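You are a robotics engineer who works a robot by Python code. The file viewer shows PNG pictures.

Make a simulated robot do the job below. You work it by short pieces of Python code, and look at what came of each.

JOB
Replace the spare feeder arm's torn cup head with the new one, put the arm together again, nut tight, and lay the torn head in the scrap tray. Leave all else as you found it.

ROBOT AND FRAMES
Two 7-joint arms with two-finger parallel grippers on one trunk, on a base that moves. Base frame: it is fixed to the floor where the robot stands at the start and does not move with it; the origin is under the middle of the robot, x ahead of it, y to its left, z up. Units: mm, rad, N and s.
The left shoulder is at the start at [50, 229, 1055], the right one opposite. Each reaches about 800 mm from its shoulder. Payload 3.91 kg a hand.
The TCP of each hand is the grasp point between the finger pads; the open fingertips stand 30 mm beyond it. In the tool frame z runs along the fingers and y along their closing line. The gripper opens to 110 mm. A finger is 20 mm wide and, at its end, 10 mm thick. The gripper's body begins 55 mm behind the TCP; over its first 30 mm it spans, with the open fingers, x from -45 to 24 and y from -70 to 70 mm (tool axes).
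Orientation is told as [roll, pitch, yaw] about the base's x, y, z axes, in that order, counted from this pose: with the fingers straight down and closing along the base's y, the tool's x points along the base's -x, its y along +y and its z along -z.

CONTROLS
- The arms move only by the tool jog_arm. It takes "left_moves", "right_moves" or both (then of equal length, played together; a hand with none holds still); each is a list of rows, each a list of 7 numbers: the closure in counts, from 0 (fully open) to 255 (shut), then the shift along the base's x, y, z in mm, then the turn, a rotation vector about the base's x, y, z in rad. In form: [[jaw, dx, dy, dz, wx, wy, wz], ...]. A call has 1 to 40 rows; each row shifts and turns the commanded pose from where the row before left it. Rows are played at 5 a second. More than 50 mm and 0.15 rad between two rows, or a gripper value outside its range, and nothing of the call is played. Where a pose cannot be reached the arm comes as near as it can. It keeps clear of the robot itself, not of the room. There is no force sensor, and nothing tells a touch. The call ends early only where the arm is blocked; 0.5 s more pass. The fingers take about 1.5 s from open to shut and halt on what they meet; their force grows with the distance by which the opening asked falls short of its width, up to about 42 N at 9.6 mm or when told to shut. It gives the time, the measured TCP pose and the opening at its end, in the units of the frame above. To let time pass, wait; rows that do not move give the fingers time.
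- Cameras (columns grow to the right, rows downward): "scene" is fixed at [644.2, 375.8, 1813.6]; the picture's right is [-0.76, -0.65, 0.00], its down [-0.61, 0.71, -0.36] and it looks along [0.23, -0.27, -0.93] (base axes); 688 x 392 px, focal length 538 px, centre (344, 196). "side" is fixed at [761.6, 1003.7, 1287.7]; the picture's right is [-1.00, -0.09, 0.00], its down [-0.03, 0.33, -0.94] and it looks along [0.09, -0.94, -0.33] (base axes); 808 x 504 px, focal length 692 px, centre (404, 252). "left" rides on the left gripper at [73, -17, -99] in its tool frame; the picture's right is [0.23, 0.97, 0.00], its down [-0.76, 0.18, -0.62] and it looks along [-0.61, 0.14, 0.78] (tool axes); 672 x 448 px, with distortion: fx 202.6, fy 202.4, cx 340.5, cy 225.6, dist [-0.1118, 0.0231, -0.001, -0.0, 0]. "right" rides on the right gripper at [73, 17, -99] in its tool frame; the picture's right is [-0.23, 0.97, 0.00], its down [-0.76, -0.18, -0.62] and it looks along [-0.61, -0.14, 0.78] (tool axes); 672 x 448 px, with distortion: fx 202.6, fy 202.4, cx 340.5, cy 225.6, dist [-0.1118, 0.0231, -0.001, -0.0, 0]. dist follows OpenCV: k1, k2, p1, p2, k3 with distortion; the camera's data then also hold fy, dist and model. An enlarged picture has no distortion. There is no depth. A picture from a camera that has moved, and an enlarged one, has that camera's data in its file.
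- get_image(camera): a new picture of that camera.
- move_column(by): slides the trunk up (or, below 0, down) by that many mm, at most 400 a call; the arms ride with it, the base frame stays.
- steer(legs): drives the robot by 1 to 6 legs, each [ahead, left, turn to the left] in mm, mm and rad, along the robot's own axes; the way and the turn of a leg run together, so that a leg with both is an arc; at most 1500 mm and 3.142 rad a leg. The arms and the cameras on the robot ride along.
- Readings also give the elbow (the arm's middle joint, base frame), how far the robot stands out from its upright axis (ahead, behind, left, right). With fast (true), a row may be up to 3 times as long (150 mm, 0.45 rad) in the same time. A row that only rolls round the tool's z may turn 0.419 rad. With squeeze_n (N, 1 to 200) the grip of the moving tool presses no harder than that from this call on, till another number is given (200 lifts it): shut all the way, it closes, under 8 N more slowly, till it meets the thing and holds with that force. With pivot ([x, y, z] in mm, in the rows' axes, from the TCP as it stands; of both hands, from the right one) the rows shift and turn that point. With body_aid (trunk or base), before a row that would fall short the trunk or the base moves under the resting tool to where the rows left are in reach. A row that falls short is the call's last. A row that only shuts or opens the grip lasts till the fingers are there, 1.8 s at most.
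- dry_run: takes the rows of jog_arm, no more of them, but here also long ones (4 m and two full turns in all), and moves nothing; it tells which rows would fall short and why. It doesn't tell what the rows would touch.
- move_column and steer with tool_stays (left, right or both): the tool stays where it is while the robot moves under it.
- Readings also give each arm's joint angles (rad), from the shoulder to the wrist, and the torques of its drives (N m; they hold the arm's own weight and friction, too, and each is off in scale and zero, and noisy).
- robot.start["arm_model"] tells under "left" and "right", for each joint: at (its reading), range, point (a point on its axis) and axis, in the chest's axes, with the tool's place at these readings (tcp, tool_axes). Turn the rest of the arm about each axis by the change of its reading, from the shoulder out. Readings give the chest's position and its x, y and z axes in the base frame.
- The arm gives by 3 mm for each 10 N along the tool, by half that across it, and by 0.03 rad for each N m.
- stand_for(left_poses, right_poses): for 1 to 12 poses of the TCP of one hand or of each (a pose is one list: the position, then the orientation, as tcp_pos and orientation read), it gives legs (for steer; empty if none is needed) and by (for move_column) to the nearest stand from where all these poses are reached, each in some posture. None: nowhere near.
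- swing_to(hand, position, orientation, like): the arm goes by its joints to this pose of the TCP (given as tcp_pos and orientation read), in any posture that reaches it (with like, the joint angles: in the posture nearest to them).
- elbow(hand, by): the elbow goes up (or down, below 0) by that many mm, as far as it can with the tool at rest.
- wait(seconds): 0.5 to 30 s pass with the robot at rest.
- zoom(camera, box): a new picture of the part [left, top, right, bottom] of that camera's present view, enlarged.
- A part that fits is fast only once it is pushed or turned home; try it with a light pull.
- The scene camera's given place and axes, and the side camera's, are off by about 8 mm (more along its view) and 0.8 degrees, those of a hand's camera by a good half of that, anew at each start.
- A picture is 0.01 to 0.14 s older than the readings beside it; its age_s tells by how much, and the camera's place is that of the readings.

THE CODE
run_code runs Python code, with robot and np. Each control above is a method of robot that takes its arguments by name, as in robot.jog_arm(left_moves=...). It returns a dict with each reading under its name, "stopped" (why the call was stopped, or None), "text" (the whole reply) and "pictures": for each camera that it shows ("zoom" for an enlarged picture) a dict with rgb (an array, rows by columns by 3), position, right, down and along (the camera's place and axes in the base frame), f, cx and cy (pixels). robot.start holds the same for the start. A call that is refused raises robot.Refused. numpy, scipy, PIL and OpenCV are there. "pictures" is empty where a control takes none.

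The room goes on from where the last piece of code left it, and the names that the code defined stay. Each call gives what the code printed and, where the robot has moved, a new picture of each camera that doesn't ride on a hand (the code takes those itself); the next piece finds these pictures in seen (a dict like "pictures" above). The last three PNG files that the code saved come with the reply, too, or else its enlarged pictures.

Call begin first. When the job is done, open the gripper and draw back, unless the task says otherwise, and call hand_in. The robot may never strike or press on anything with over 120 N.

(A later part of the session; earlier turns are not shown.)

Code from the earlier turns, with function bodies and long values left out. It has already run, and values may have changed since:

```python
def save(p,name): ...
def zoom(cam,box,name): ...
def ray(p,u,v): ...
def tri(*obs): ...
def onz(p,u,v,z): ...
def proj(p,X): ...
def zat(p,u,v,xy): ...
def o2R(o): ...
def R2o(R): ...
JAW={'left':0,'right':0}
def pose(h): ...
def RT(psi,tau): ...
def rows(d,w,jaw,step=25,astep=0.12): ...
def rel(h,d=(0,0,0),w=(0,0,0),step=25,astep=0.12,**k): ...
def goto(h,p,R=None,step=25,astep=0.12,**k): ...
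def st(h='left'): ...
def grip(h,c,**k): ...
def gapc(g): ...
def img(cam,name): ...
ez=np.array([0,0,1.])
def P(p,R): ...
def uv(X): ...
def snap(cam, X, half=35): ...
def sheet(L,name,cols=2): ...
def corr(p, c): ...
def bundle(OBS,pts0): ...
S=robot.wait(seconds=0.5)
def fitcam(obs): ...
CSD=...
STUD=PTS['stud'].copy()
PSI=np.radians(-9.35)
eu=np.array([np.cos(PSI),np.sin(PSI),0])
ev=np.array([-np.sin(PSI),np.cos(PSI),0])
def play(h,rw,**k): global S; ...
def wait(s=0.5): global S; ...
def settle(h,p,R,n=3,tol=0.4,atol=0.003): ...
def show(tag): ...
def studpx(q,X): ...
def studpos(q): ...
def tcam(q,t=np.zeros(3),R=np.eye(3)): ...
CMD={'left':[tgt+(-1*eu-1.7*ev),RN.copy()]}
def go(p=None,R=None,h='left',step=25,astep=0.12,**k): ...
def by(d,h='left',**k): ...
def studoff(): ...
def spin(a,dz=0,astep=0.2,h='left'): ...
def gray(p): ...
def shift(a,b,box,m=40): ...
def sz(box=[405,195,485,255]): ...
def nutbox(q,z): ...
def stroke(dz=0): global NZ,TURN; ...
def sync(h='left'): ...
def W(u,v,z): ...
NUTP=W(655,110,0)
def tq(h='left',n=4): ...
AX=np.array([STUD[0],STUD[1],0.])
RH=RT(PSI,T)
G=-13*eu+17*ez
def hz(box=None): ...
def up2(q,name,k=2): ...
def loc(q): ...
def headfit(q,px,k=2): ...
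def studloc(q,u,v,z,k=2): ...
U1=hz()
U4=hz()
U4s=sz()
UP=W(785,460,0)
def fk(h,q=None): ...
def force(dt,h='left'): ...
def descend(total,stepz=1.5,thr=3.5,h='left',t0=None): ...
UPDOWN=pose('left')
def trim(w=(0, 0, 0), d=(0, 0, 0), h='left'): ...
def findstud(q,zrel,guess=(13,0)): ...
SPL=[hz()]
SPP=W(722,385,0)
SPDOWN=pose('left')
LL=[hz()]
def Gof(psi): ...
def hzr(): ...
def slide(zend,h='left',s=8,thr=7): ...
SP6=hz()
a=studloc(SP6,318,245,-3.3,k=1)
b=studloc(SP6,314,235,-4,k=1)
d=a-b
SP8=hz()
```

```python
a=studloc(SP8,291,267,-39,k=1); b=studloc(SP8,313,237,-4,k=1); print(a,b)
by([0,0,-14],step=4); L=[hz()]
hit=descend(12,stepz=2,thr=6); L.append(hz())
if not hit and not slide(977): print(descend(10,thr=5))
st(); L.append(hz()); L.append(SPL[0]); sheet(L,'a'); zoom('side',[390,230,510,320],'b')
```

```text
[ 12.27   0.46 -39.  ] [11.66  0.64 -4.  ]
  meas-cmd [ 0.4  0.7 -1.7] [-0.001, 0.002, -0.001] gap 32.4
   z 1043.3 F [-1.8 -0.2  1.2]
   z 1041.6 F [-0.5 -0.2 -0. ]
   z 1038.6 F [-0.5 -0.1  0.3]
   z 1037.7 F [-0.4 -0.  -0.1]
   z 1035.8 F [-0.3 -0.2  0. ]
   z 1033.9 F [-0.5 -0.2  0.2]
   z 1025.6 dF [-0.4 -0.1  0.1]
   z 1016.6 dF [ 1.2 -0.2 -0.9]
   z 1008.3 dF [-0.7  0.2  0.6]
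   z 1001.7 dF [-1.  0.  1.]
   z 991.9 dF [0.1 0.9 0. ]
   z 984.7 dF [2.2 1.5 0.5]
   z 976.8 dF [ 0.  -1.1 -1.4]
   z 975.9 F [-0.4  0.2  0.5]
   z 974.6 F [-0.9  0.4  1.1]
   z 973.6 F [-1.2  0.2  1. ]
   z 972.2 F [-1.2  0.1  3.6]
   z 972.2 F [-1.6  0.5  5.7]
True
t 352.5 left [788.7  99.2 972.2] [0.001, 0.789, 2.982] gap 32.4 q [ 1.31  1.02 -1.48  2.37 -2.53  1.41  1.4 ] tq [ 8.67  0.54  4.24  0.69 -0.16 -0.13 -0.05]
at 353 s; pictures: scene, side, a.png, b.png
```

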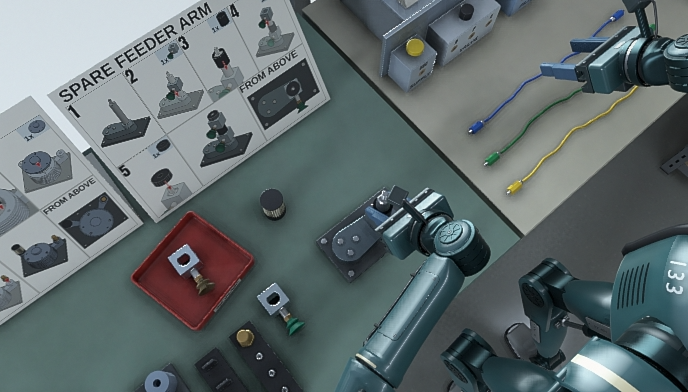

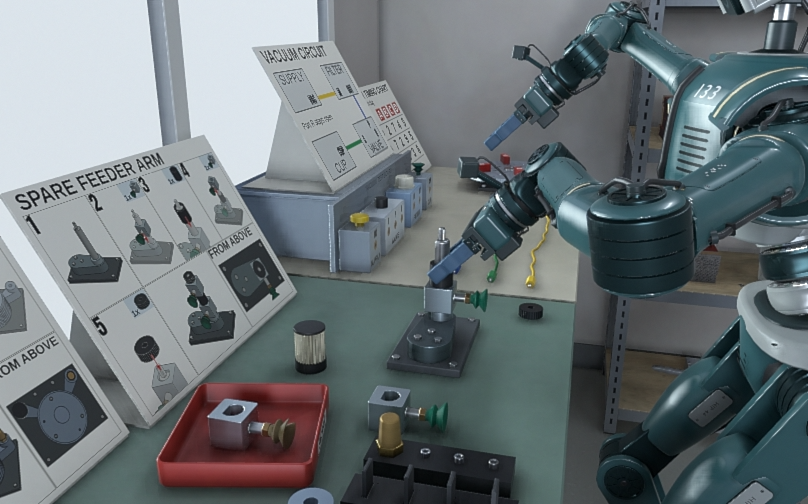

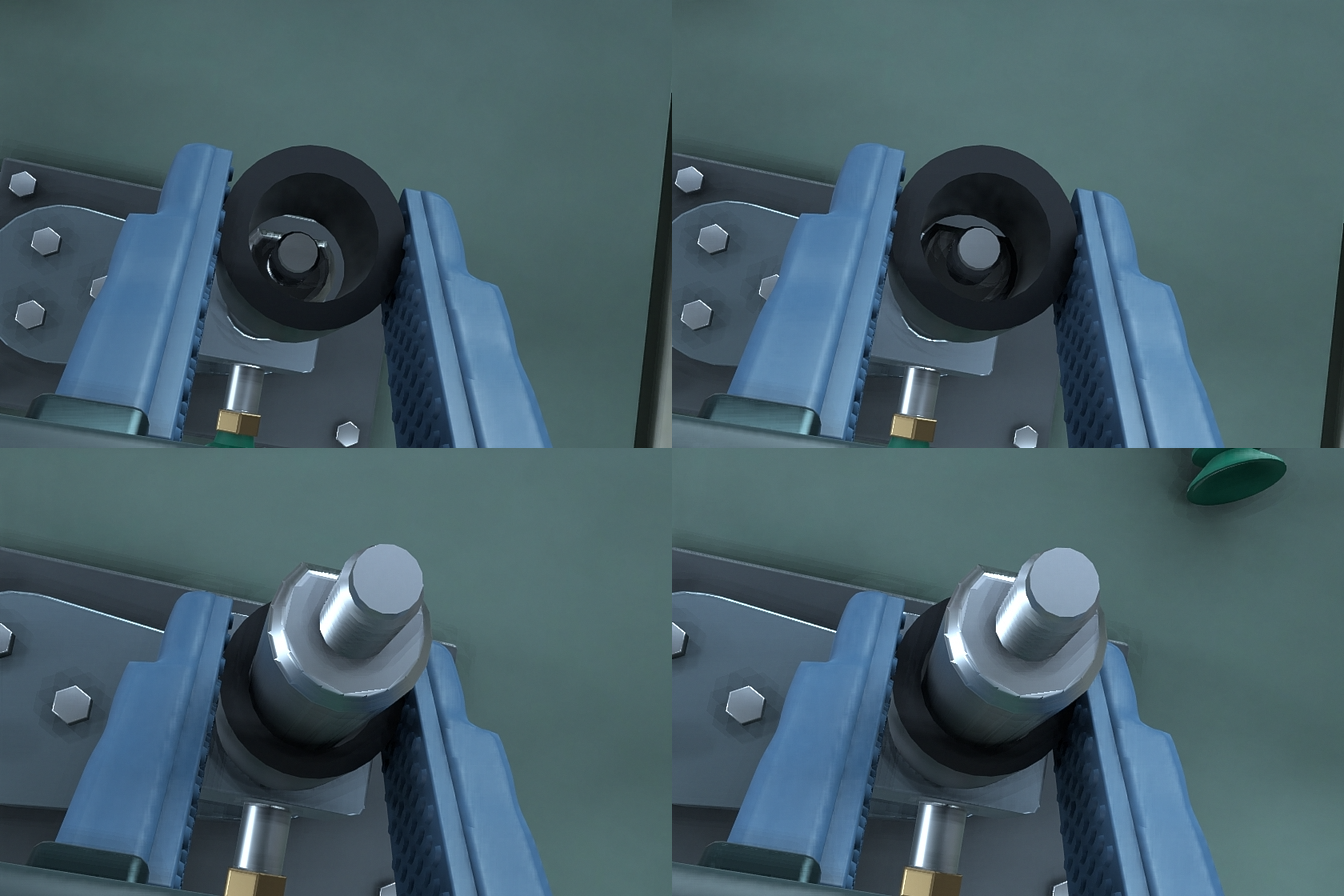

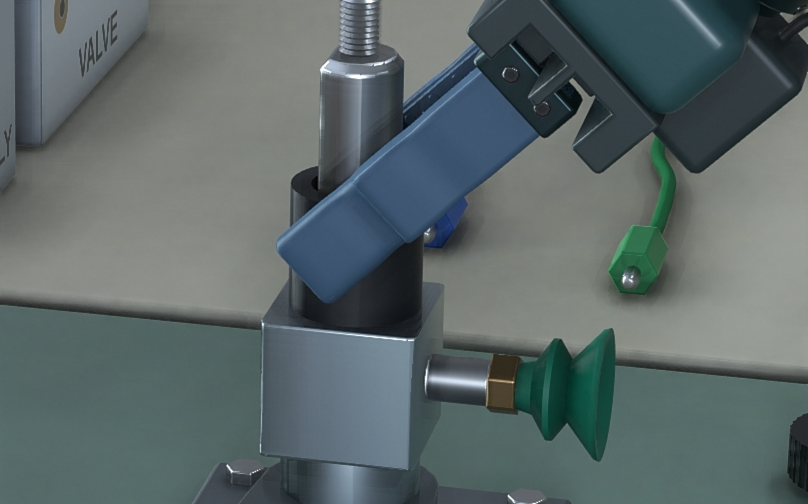

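```python
by([0,0,1.5]); grip('left',gapc(60)); by([0,0,30],step=8); go(AX+[0,0,1050]+G)
go(UP+[0,0,1050]+G,RH); go(UP+[0,0,910]+G); go(UPDOWN[0]+[0,0,1.0]-1.0*ev,RH,step=8); st()
U6=hz(); up2(U6,'a')
```

```text
meas-cmd [0.3 1.4 0.9] [-0.003, -0.002, 0.001] gap 32.4
  meas-cmd [ 0.5  1.  -0.6] [0.0, -0.002, 0.002] gap 59.9
  meas-cmd [2.2 1.4 0.5] [-0.001, -0.001, 0.001] gap 59.9
  meas-cmd [ 1.9 -2.2  0.1] [-0.001, -0.004, 0.002] gap 59.9
  meas-cmd [0.7 1.4 1.4] [-0.001, -0.004, 0.002] gap 59.9
  meas-cmd [-0.   0.5  0.4] [-0.001, -0.004, 0.002] gap 59.9
t 361.8 left [836.6 327.5 887.2] [0.001, 0.79, 2.981] gap 59.9 q [ 1.08  1.56 -1.54  2.   -2.48  0.54  0.98] tq [ 6.53  4.06  6.71  0.87 -0.41 -0.38  0.05]
at 362 s; pictures: scene, side, a.png
```

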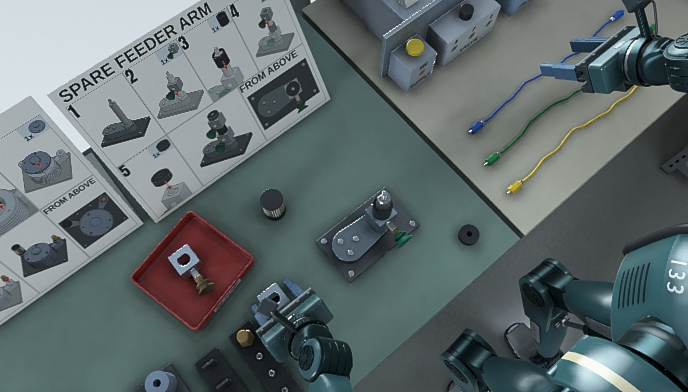

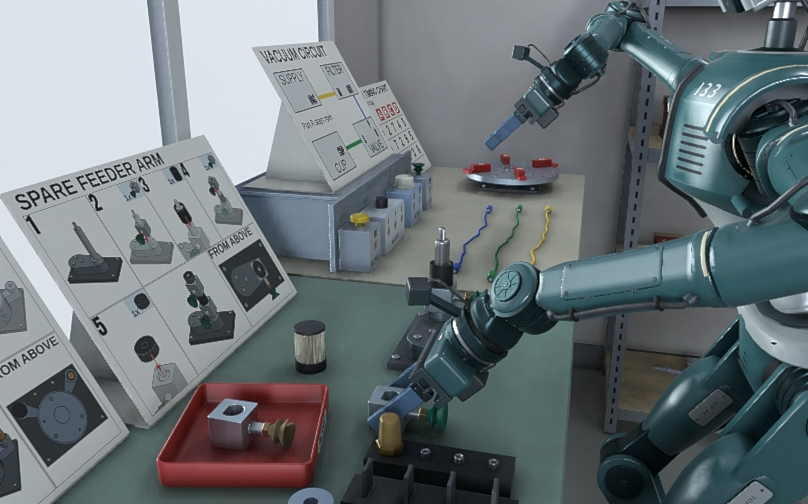

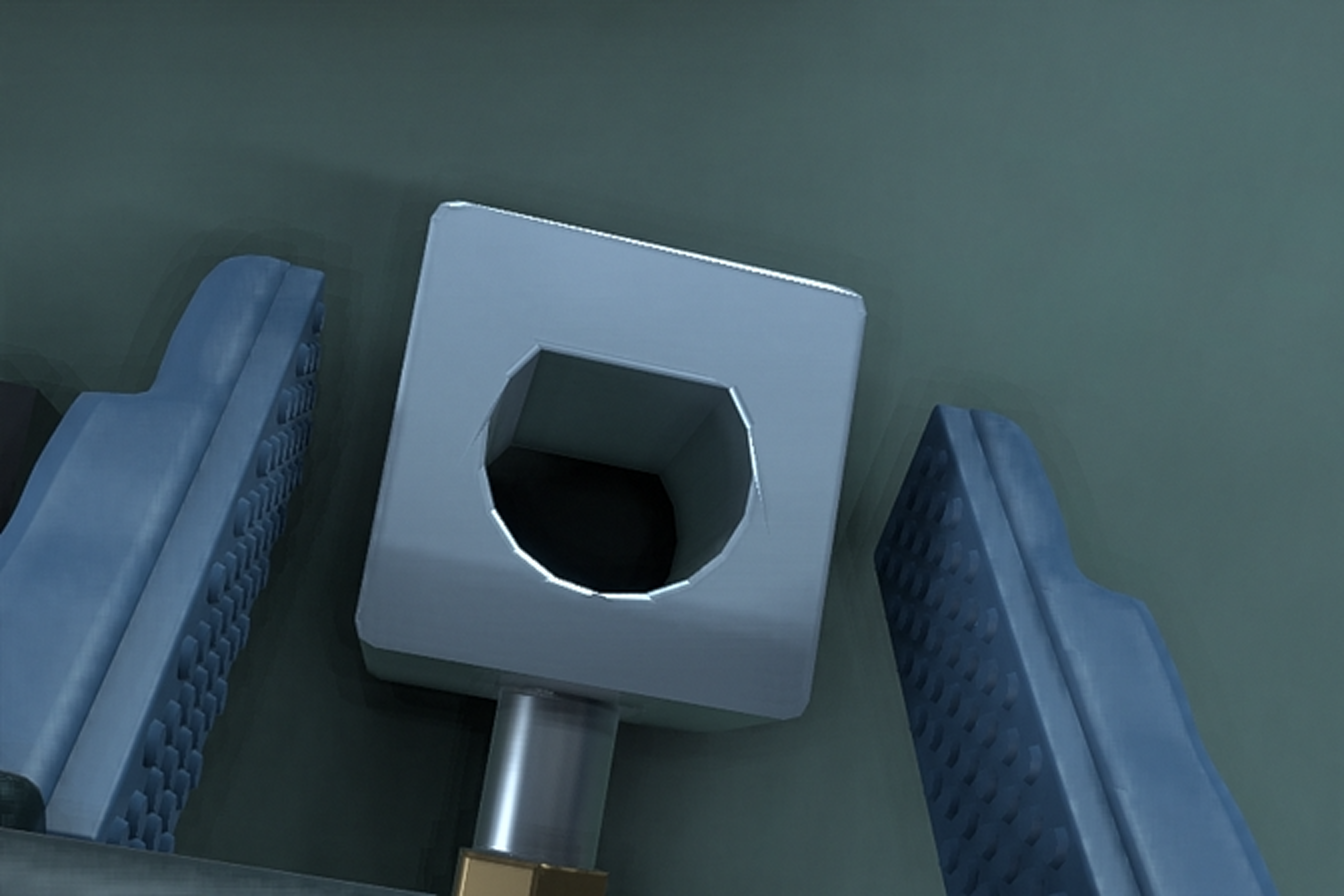

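```python
x=headfit(U6,[(435,198),(868,293),(806,722),(353,639)])
by((x[1]-0.2)*ev+0.3*ez); grip('left',255); st()
by([0,0,40],step=10); go(UP+[0,0,1058]+G); go(AX+[0,0,1058]+G-1.0*ev-0.5*eu); go(AX+[0,0,1044]+G-1.0*ev-0.5*eu,step=5); st()
U7=hz(); sheet([U7,U4,sz(),U4s],'a')
```

```text
head top centre [12.08  1.71 -0.76] yaw 0.0007 res [ 0.7 -0.4  0.  -0.2 -0.6 -0.5 -0.1  1.1]
  meas-cmd [0.1 0.5 0.4] [-0.001, -0.004, 0.002] gap 59.9
t 363.2 left [837.  329.6 888.1] [0.001, 0.79, 2.981] gap 39.6 q [ 1.08  1.56 -1.54  2.   -2.46  0.54  0.96] tq [ 6.7   4.28  6.32  0.6  -0.3  -0.43  0.05]
  meas-cmd [0.9 1.6 1.1] [-0.001, -0.004, 0.002] gap 39.6
  meas-cmd [-0.5  1.5  1.3] [-0.001, -0.004, 0.002] gap 39.6
  meas-cmd [ 0.3  1.4 -0.2] [-0.001, -0.004, 0.004] gap 39.6
  meas-cmd [0.  0.3 1. ] [-0.001, -0.004, 0.002] gap 39.6
t 369.6 left [ 787.8   98.4 1062. ] [0.001, 0.79, 2.981] gap 39.6 q [ 1.39  0.99 -1.2   2.37 -2.25  1.59  1.28] tq [10.36  0.89  6.35  0.03 -0.83 -0.34  0.01]
at 370 s; pictures: scene, side, a.png
```

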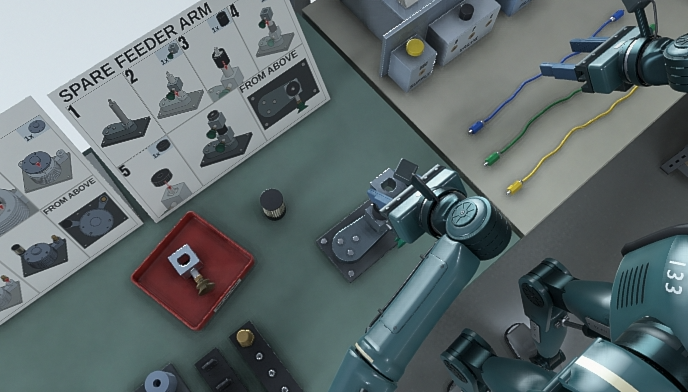

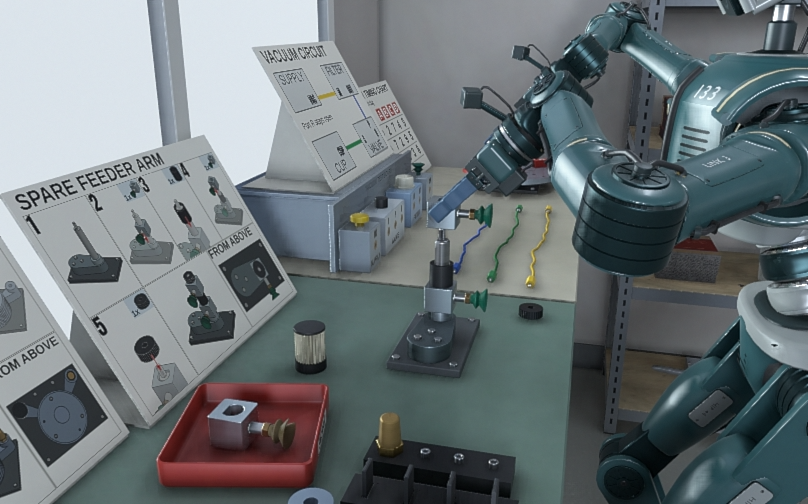

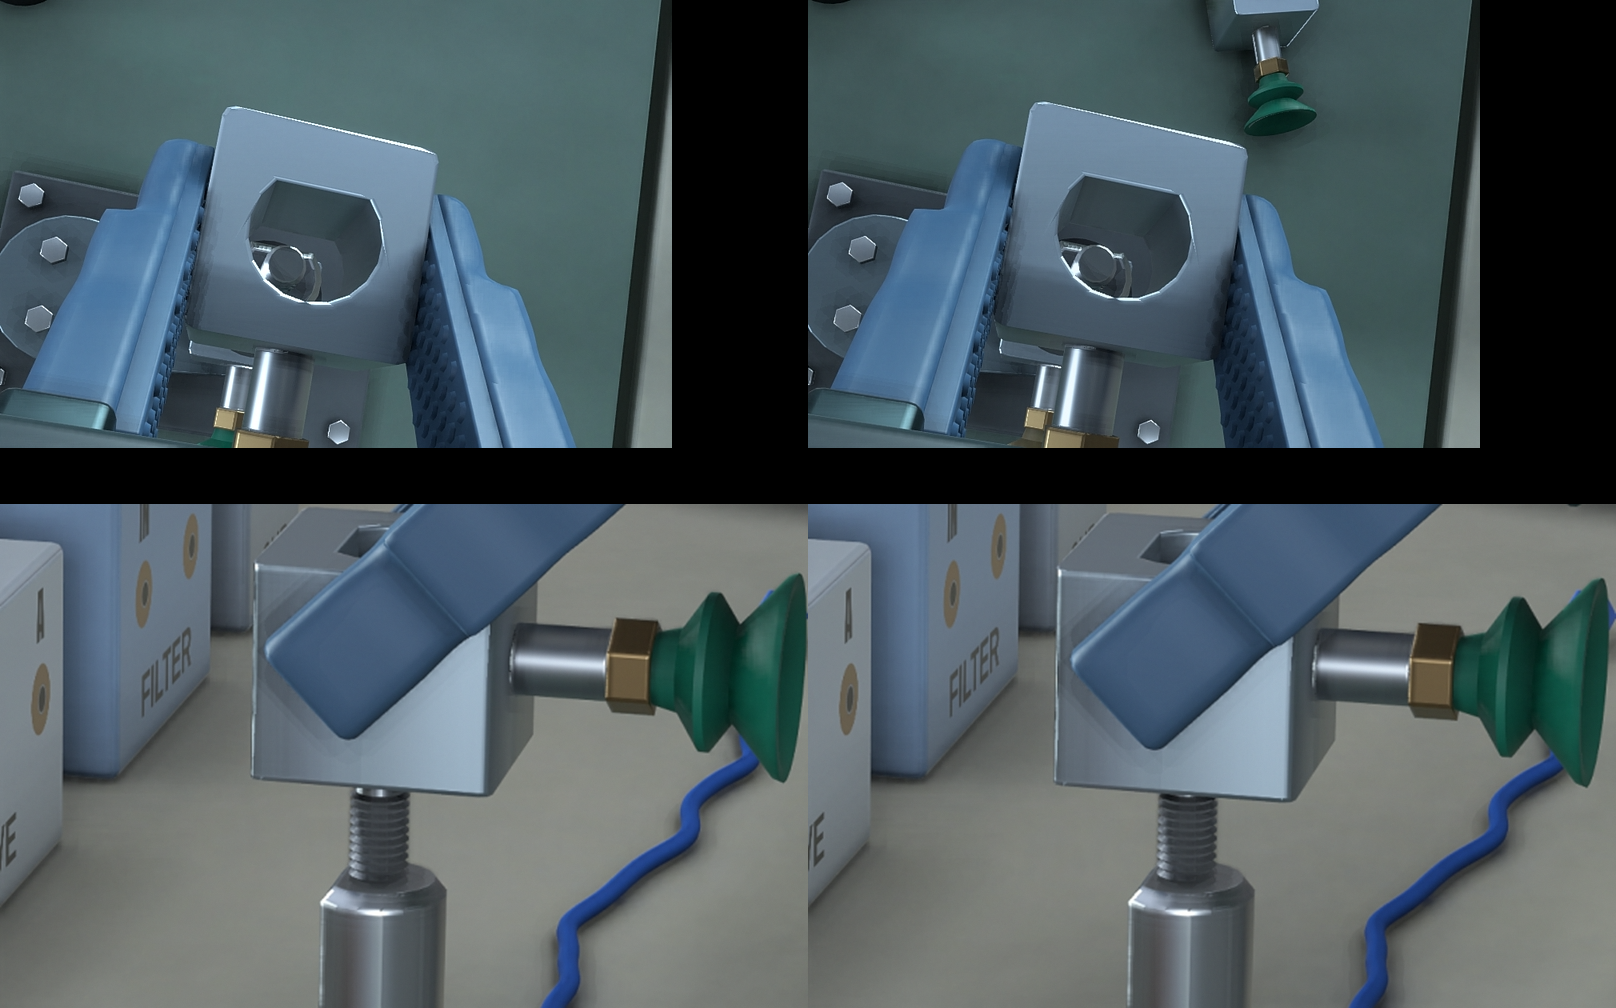

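```python
trim(d=1.1*eu+0.3*ev); by([0,0,-15],step=4); L=[hz(),sz()]
hit=descend(12,stepz=2,thr=6)
if not hit and not slide(1010): print(descend(10,thr=6))
st(); L+= [hz(),U1]; sheet(L,'a'); zoom('side',[390,210,510,320],'b')
```

```text
trim meas-cmd [1.1 1.  0.6] [-0.001, -0.004, 0.004]
  meas-cmd [0.  0.2 0.8] [-0.001, -0.004, 0.002] gap 39.6
   z 1043.0 F [-0.6  0.1  0.6]
   z 1042.3 F [-0.4 -0.1  0.4]
   z 1038.7 F [-0.1 -0.  -0. ]
   z 1038.3 F [-0.1 -1.2  1.7]
   z 1036.1 F [ 0.2 -0.9  0.1]
   z 1034.0 F [1.  0.4 0.7]
   z 1026.4 dF [-1.2 -0.8  1.4]
   z 1018.8 dF [ 0.8 -2.5  1. ]
   z 1009.2 dF [-2.7  1.1 -0.2]
   z 1008.7 F [-0.4  0.2  1. ]
   z 1007.5 F [ 1.6 -1.1  1.4]
   z 1006.5 F [ 0.6 -0.3  0.8]
   z 1006.5 F [-0.4 -1.4  4.7]
   z 1006.5 F [ 0.5 -0.4  8.3]
True
t 389.5 left [ 789.5   98.6 1006.5] [0.001, 0.794, 2.981] gap 39.6 q [ 1.25  1.   -1.28  2.38 -2.44  1.51  1.31] tq [ 6.88  1.25  3.43  1.19  0.28  0.05 -0.01]
at 390 s; pictures: scene, side, a.png, b.png
```

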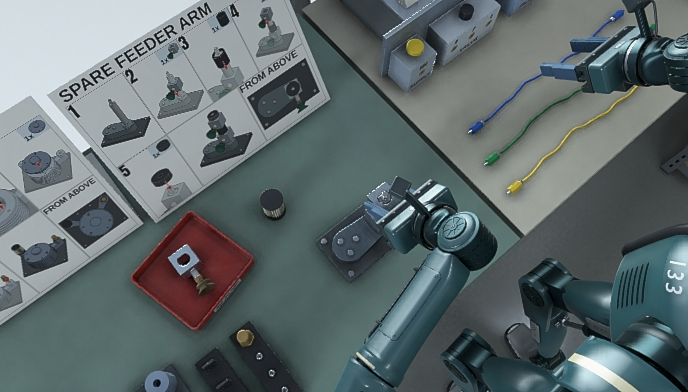

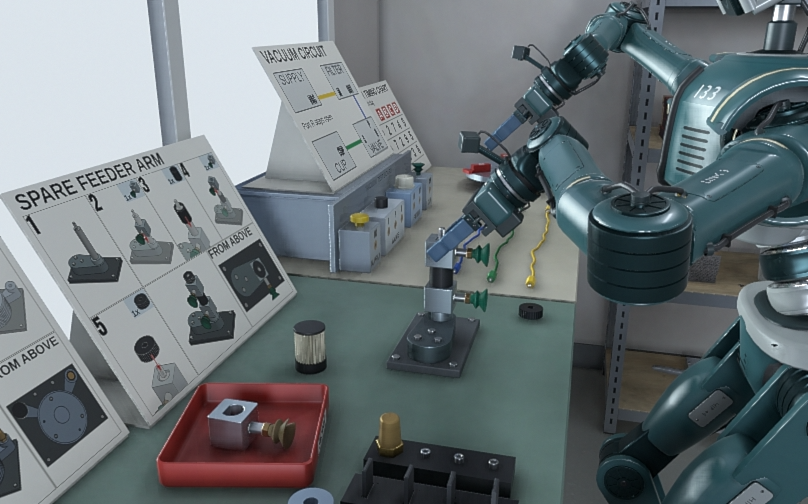

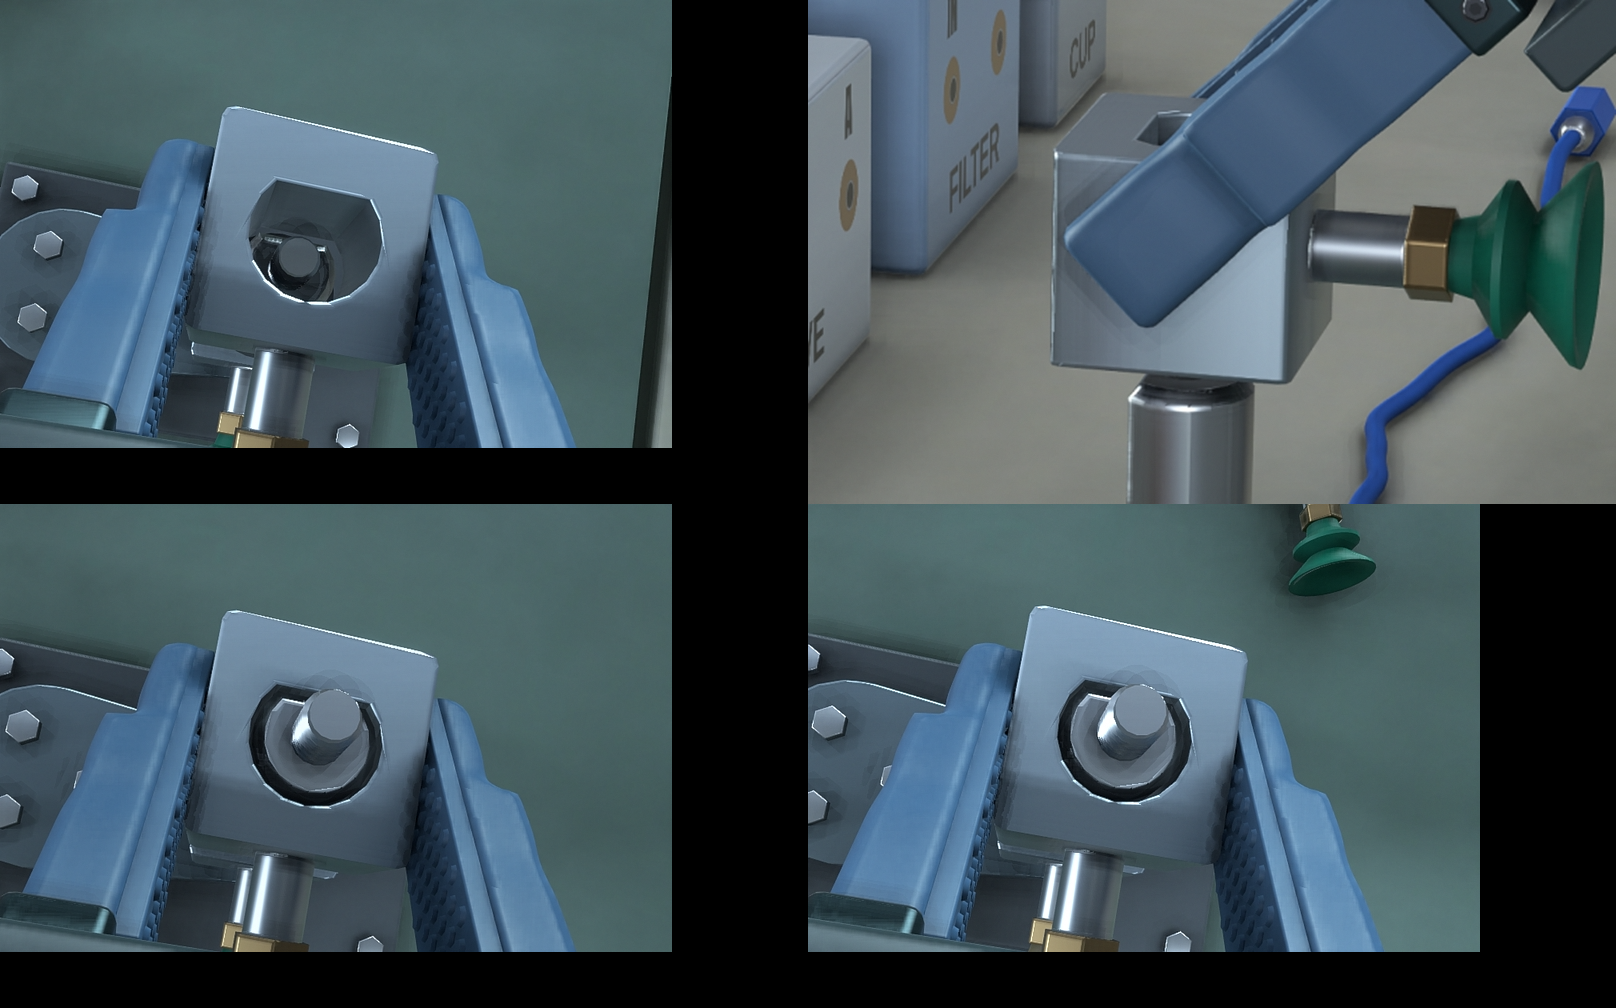

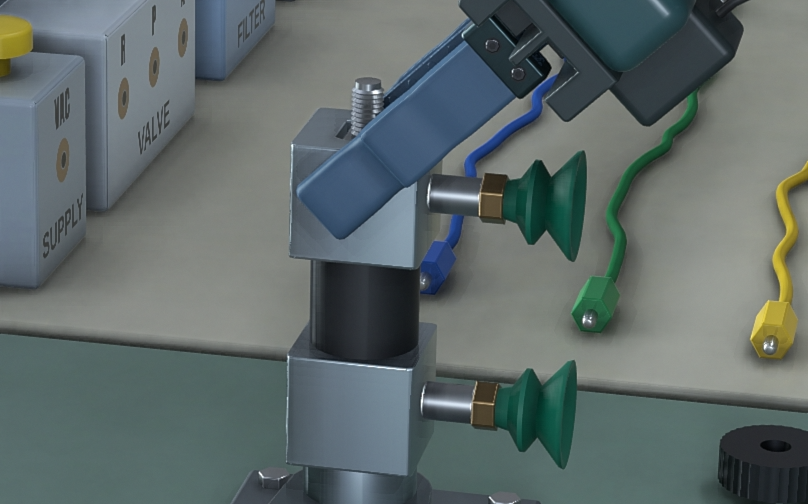

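```python
by([0,0,2]); grip('left',gapc(60)); by([0,0,30],step=8); go(AX+[0,0,1065]+G)
sync(); go(AX+[0,0,1085],RT(PSI,0)); print(uv(S['left_elbow']))
go(NUTP+[0,0,1080]); print(uv(S['left_elbow']))
S=robot.elbow(hand='left',by=60); print(uv(S['left_elbow'])); st()
go(NUTP+[0,0,900]); print(uv(S['left_elbow'])); st()
NB=[285,140,420,230]
K0=hz(NB); up2(K0,'a')
```

```text
meas-cmd [1.7 0.7 2. ] [-0.004, -0.009, -0.002] gap 39.6
  meas-cmd [ 1.   2.8 -0.3] [0.005, -0.002, 0.004] gap 59.8
  meas-cmd [1.3 1.5 0.4] [0.005, -0.002, 0.004] gap 59.8
  meas-cmd [-1.1 -0.8  1. ] [-0.003, 0.004, 0.002] gap 59.8
[ 605.5   455.73 1185.6 ]
  meas-cmd [-0.9  0.1  1. ] [-0.002, -0.002, 0.002] gap 59.8
[ 635.31  405.2  1213.3 ]
[ 609.86  407.09 1272.4 ]
t 397.6 left [ 663.8    2.6 1080.7] [0.002, -0.002, 2.983] gap 59.8 q [ 2.03  0.56 -1.66  2.07 -1.15  1.52  1.49] tq [11.26 -1.1   5.78 -2.24  0.   -0.05 -0.06]
  meas-cmd [-0.4 -1.6  1.2] [-0.002, 0.002, 0.004] gap 59.8
[ 643.79  394.33 1185.7 ]
t 399.7 left [663.5   0.6 901.2] [0.002, -0.002, 2.982] gap 59.8 q [ 1.72  0.51 -1.94  2.13 -1.61  1.25  1.6 ] tq [12.82 -0.28  6.17 -0.2  -0.09  0.05 -0.05]
at 400 s; pictures: scene, side, a.png
```

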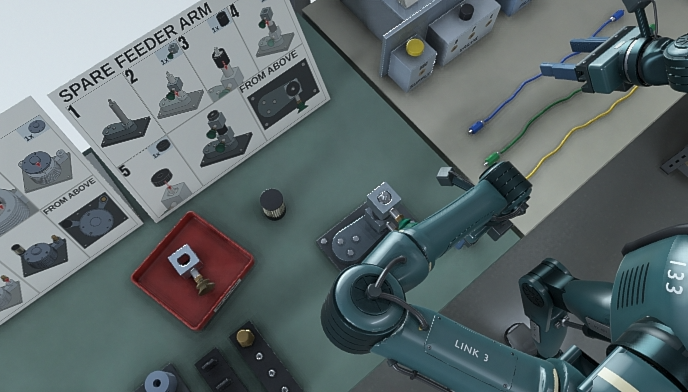

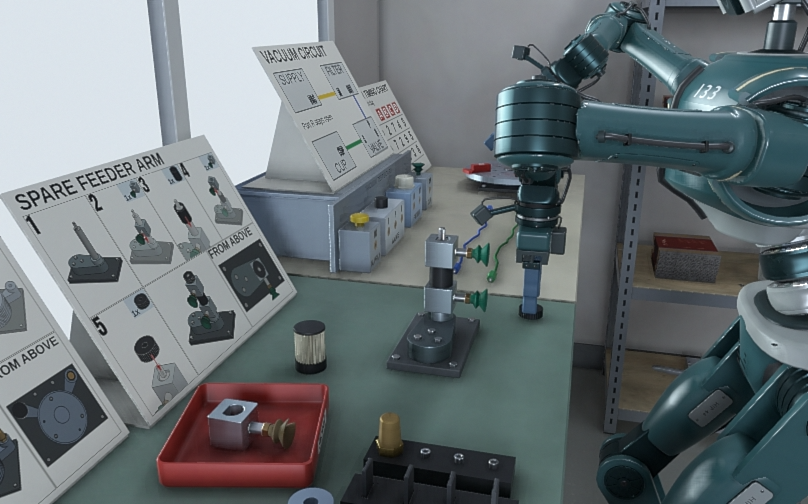

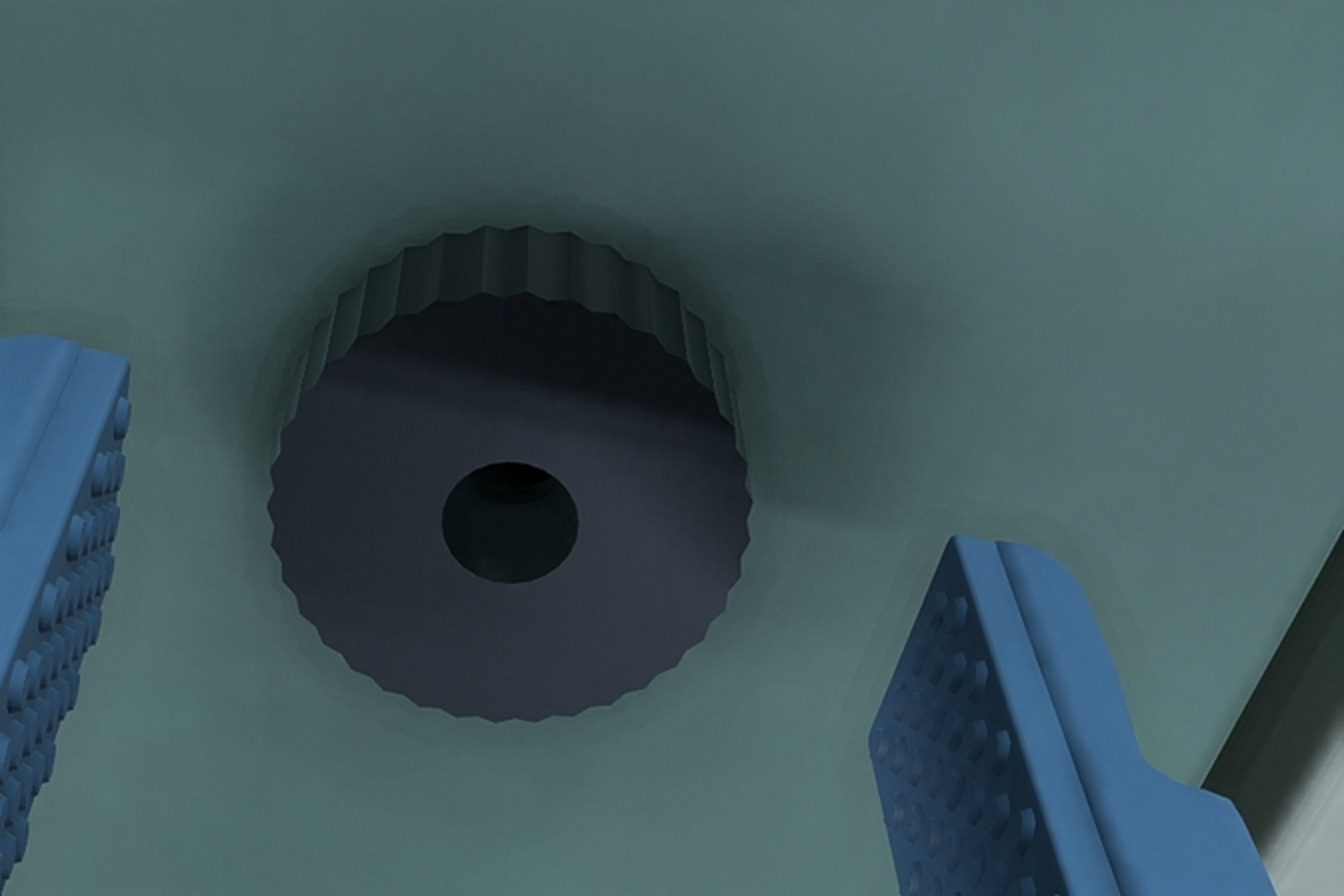

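```python
def toolpt(q,u,v,z,k=1): return onz(tcam(q),(u+0.5)/k-0.5,(v+0.5)/k-0.5,z)
zt=901-866.4
o=toolpt(K0,510,522,zt,2); print(o,np.linalg.norm(toolpt(K0,268,505,zt,2)-toolpt(K0,753,505,zt,2)))
dw=CMD['left'][1]@np.array([o[0],o[1],0]); print(uv(dw))
by(dw+[0,0,-17.5],step=5); st()
K1=hz(NB); up2(K1,'a')
```

```text
[ 0.23 -1.71 34.6 ] 37.890912371818274
[0.23 1.71 0.  ]
  meas-cmd [-0.2 -0.3 -1.6] [-0.004, 0.003, 0.004] gap 59.8
t 400.8 left [664.4   3.5 880.9] [0.004, -0.002, 2.982] gap 59.8 q [ 1.68  0.51 -1.97  2.12 -1.67  1.22  1.61] tq [12.16 -0.91  6.07 -0.36 -0.14 -0.05  0.01]
at 401 s; pictures: scene, side, a.png
```

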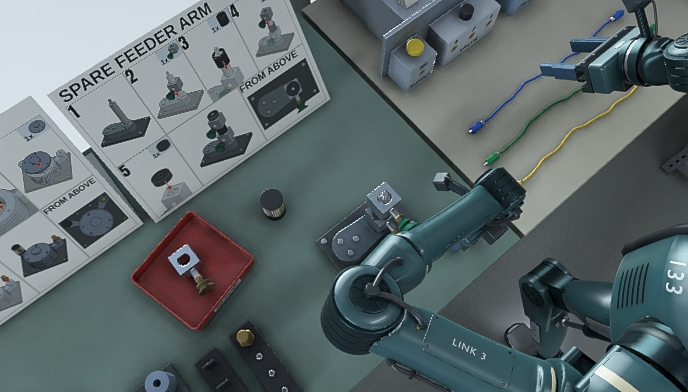

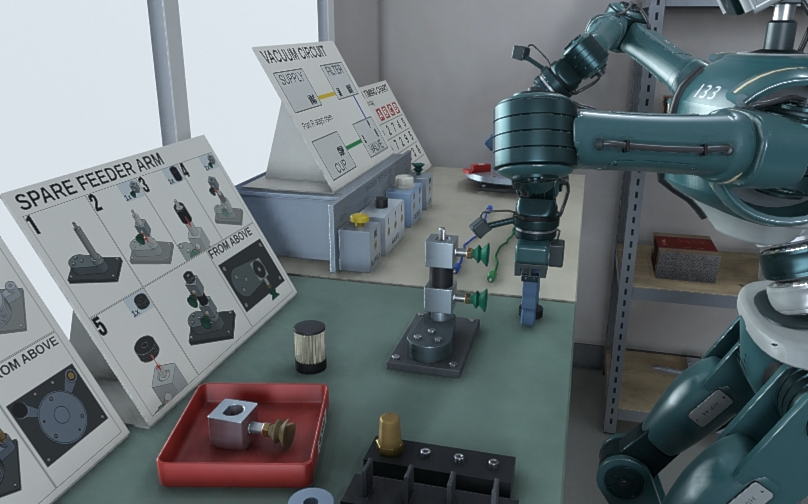

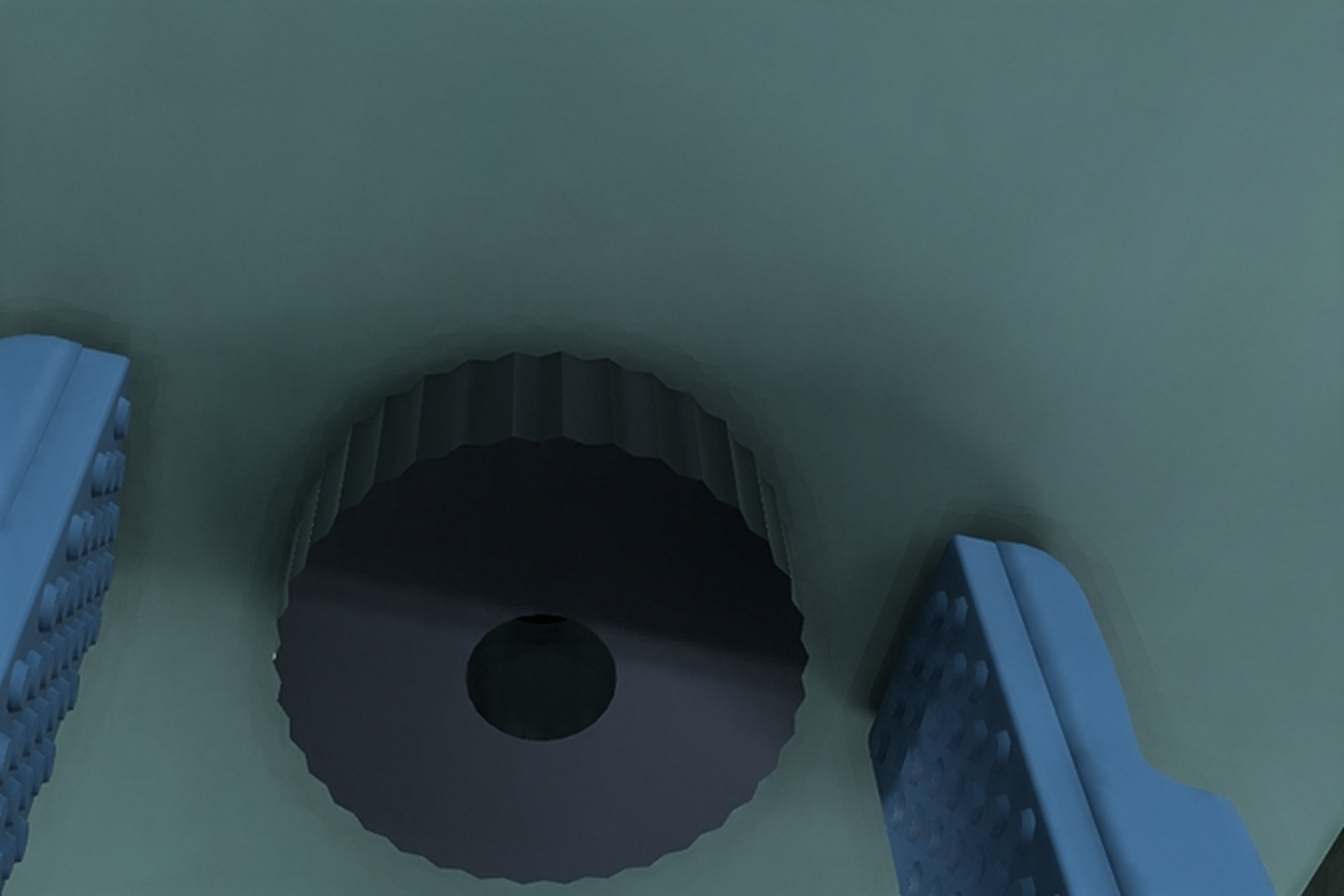

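```python
for zt in (15,16,17):
    o=toolpt(K1,541,677,zt,2); print(o,np.linalg.norm(toolpt(K1,274,658,zt,2)-toolpt(K1,809,658,zt,2)))
o=toolpt(K1,541,677,16,2); dw=CMD['left'][1]@np.array([o[0],o[1],0]); by(dw*0.9+[0,0,1.0]); grip('left',255); st(); K2=hz(NB)
by([0,0,40],step=10); go(NUTP+[0,0,1085]); go(AX+[0,0,1085]); st()
spin(2.68-S['left_joint angles'][6],0,astep=0.25); go(AX+[0,0,1062],step=6); st()
K3=hz([270,100,450,220]); K3s=sz([405,185,485,245]); sheet([K2,K3,K3s],'a')
```

```text
[-0.8   1.12 15.  ] 37.839748589019685
[-1.44  1.26 16.  ] 38.16500346199213
[-2.08  1.4  17.  ] 38.490258334964565
  meas-cmd [ 0.4 -1.9  0. ] [-0.004, 0.001, 0.004] gap 59.8
t 402.1 left [663.3   0.9 883.6] [0.004, 0.0, 2.982] gap 37.0 q [ 1.68  0.5  -1.97  2.12 -1.67  1.22  1.61] tq [12.5  -0.42  5.89  0.38 -0.08  0.03 -0.02]
  meas-cmd [-0.4 -1.3  0.5] [-0.004, 0.001, 0.004] gap 37.0
  meas-cmd [-1.2  0.4 -1.4] [-0.004, 0.003, 0.004] gap 37.0
  meas-cmd [-0.6 -0.4  2. ] [-0.004, 0.003, 0.004] gap 37.0
t 407.2 left [ 800.6   96.6 1087. ] [0.004, -0.002, 2.982] gap 37.0 q [ 1.98  0.76 -1.72  1.72 -1.26  1.65  0.95] tq [14.31 -1.79  7.18 -1.7  -0.13 -0.13 -0.01]
  spin 1.73 meas-cmd [-0.9 -0.5  0.9] [-0.0, -0.005, 0.005] gap 37.0 q7 2.663 tq7 -0.12
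  meas-cmd [-0.6 -0.4  0.6] [-0.0, -0.005, 0.002] gap 37.0
t 410.1 left [ 800.6   96.6 1062.6] [0.005, 0.0, -1.578] gap 37.0 q [ 2.05  0.75 -1.9   1.76 -1.23  1.52  2.67] tq [12.9  -1.56  6.44 -1.96 -0.13 -0.03  0.02]
at 410 s; pictures: scene, side, a.png
```

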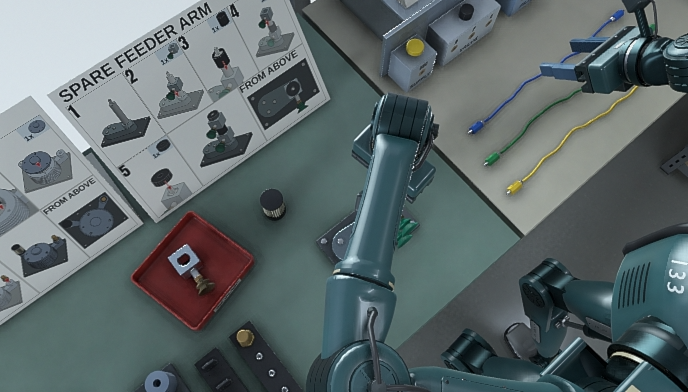

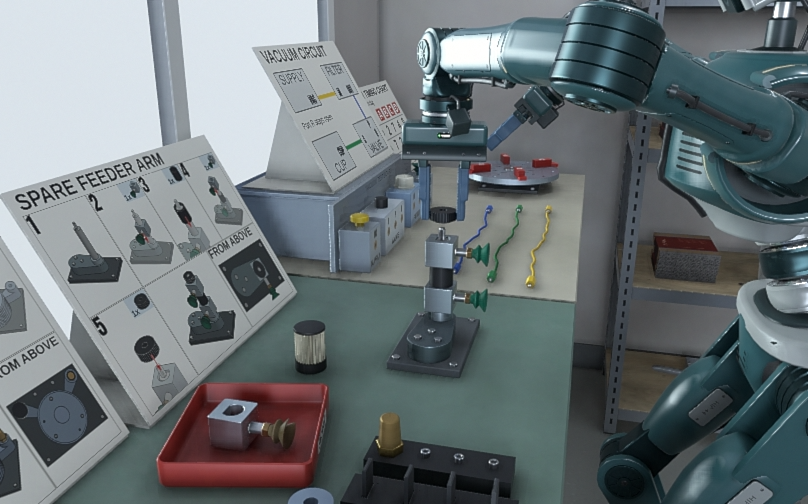

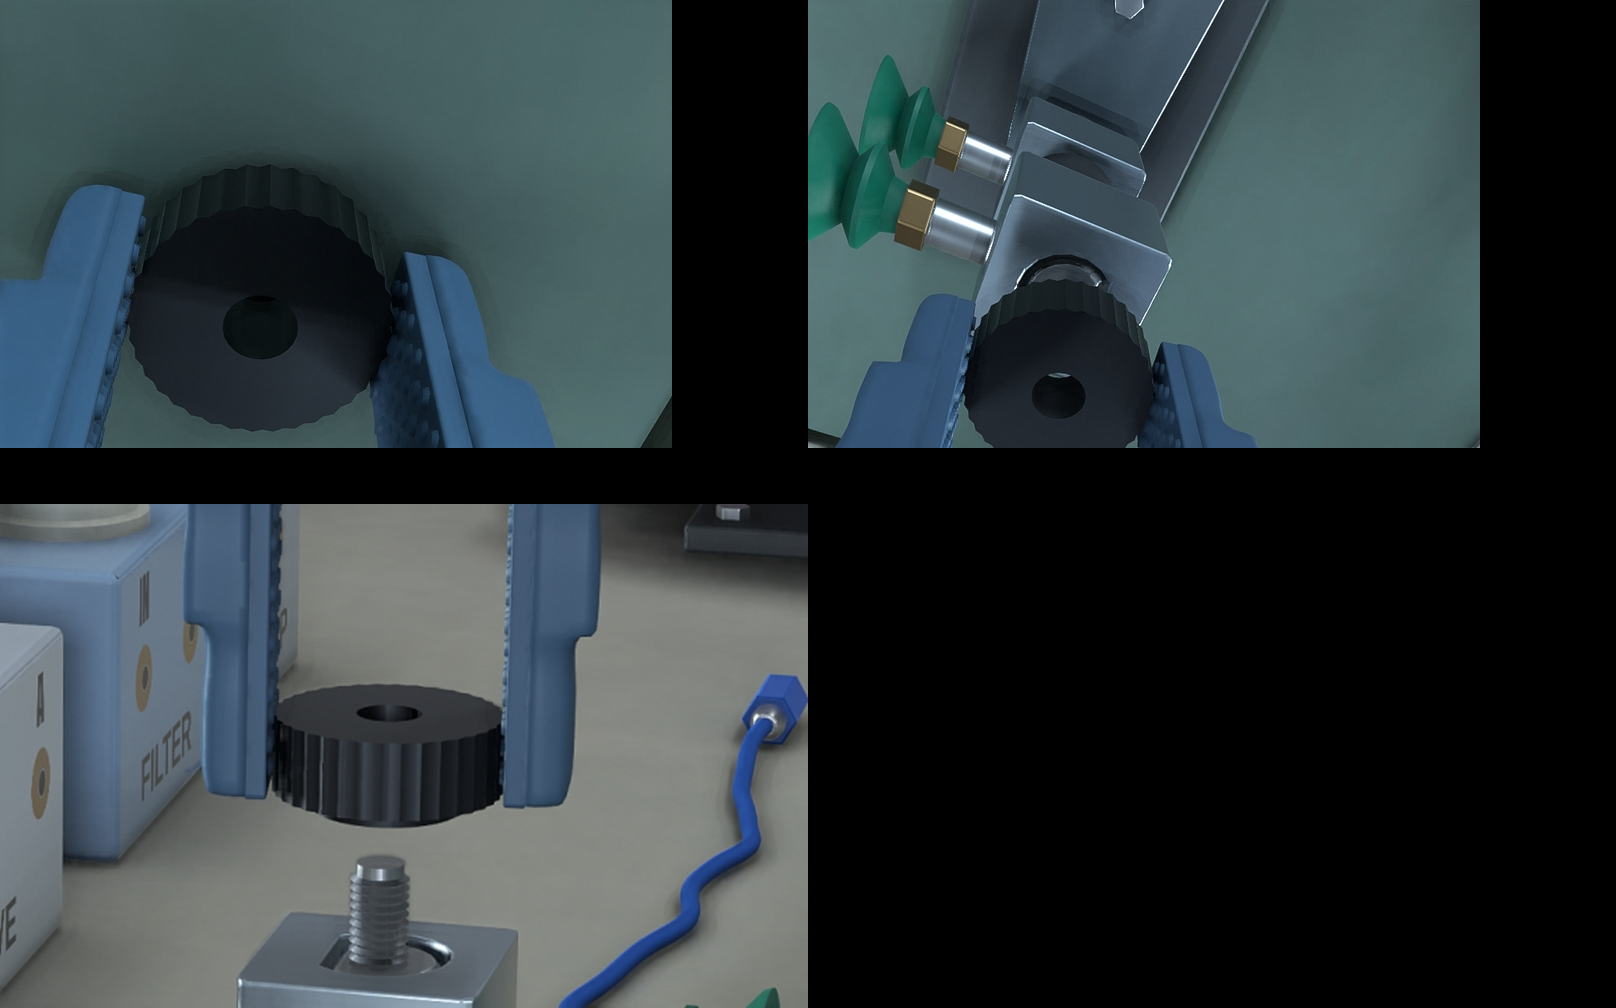

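```python
cb=corr(K3s,CSD); n=zat(cb,388,209,STUD[:2]); s_=zat(cb,380,358,STUD[:2]); print('nut',n,'stud',s_)
p0,Rc=pose('left'); zt=17.0
nt=toolpt(K3,250.5,396,zt); print('nut in tool',nt)
zh=n[2]-1005+zt
c1_=Rc@toolpt(K3,206,193,zh); c2_=Rc@toolpt(K3,365,261,zh); print(uv(c1_),uv(c2_), 'head centre rel TCP',(c1_+c2_)/2-19.6*ev,'nut',Rc@nt)
by([1.0,0,-7],step=3); a=sz(); b=hz([270,120,450,240]); sheet([a,b],'a'); print(proj(corr(a,CSD),[STUD+[0,0,18]])); st()
```

```text
nut [ 800.38   96.9  1045.86] stud [ 801.15   96.92 1020.4 ]
nut in tool [-0.56 -0.39 17.  ]
[-19.51  20.63 -57.94] [ 20.34  19.93 -57.75] head centre rel TCP [  0.52   0.61 -57.84] nut [ -0.31  -0.56 -17.  ]
  meas-cmd [-1.4 -1.3 -1.7] [-0.0, -0.003, 0.002] gap 37.0
[[381.94 169.08]]
t 411.0 left [ 800.6   95.9 1053.3] [0.003, 0.0, -1.578] gap 37.0 q [ 2.04  0.75 -1.9   1.76 -1.25  1.5   2.67] tq [13.72 -2.49  6.85 -1.97 -0.07 -0.02 -0.08]
at 411 s; pictures: scene, side, a.png
```

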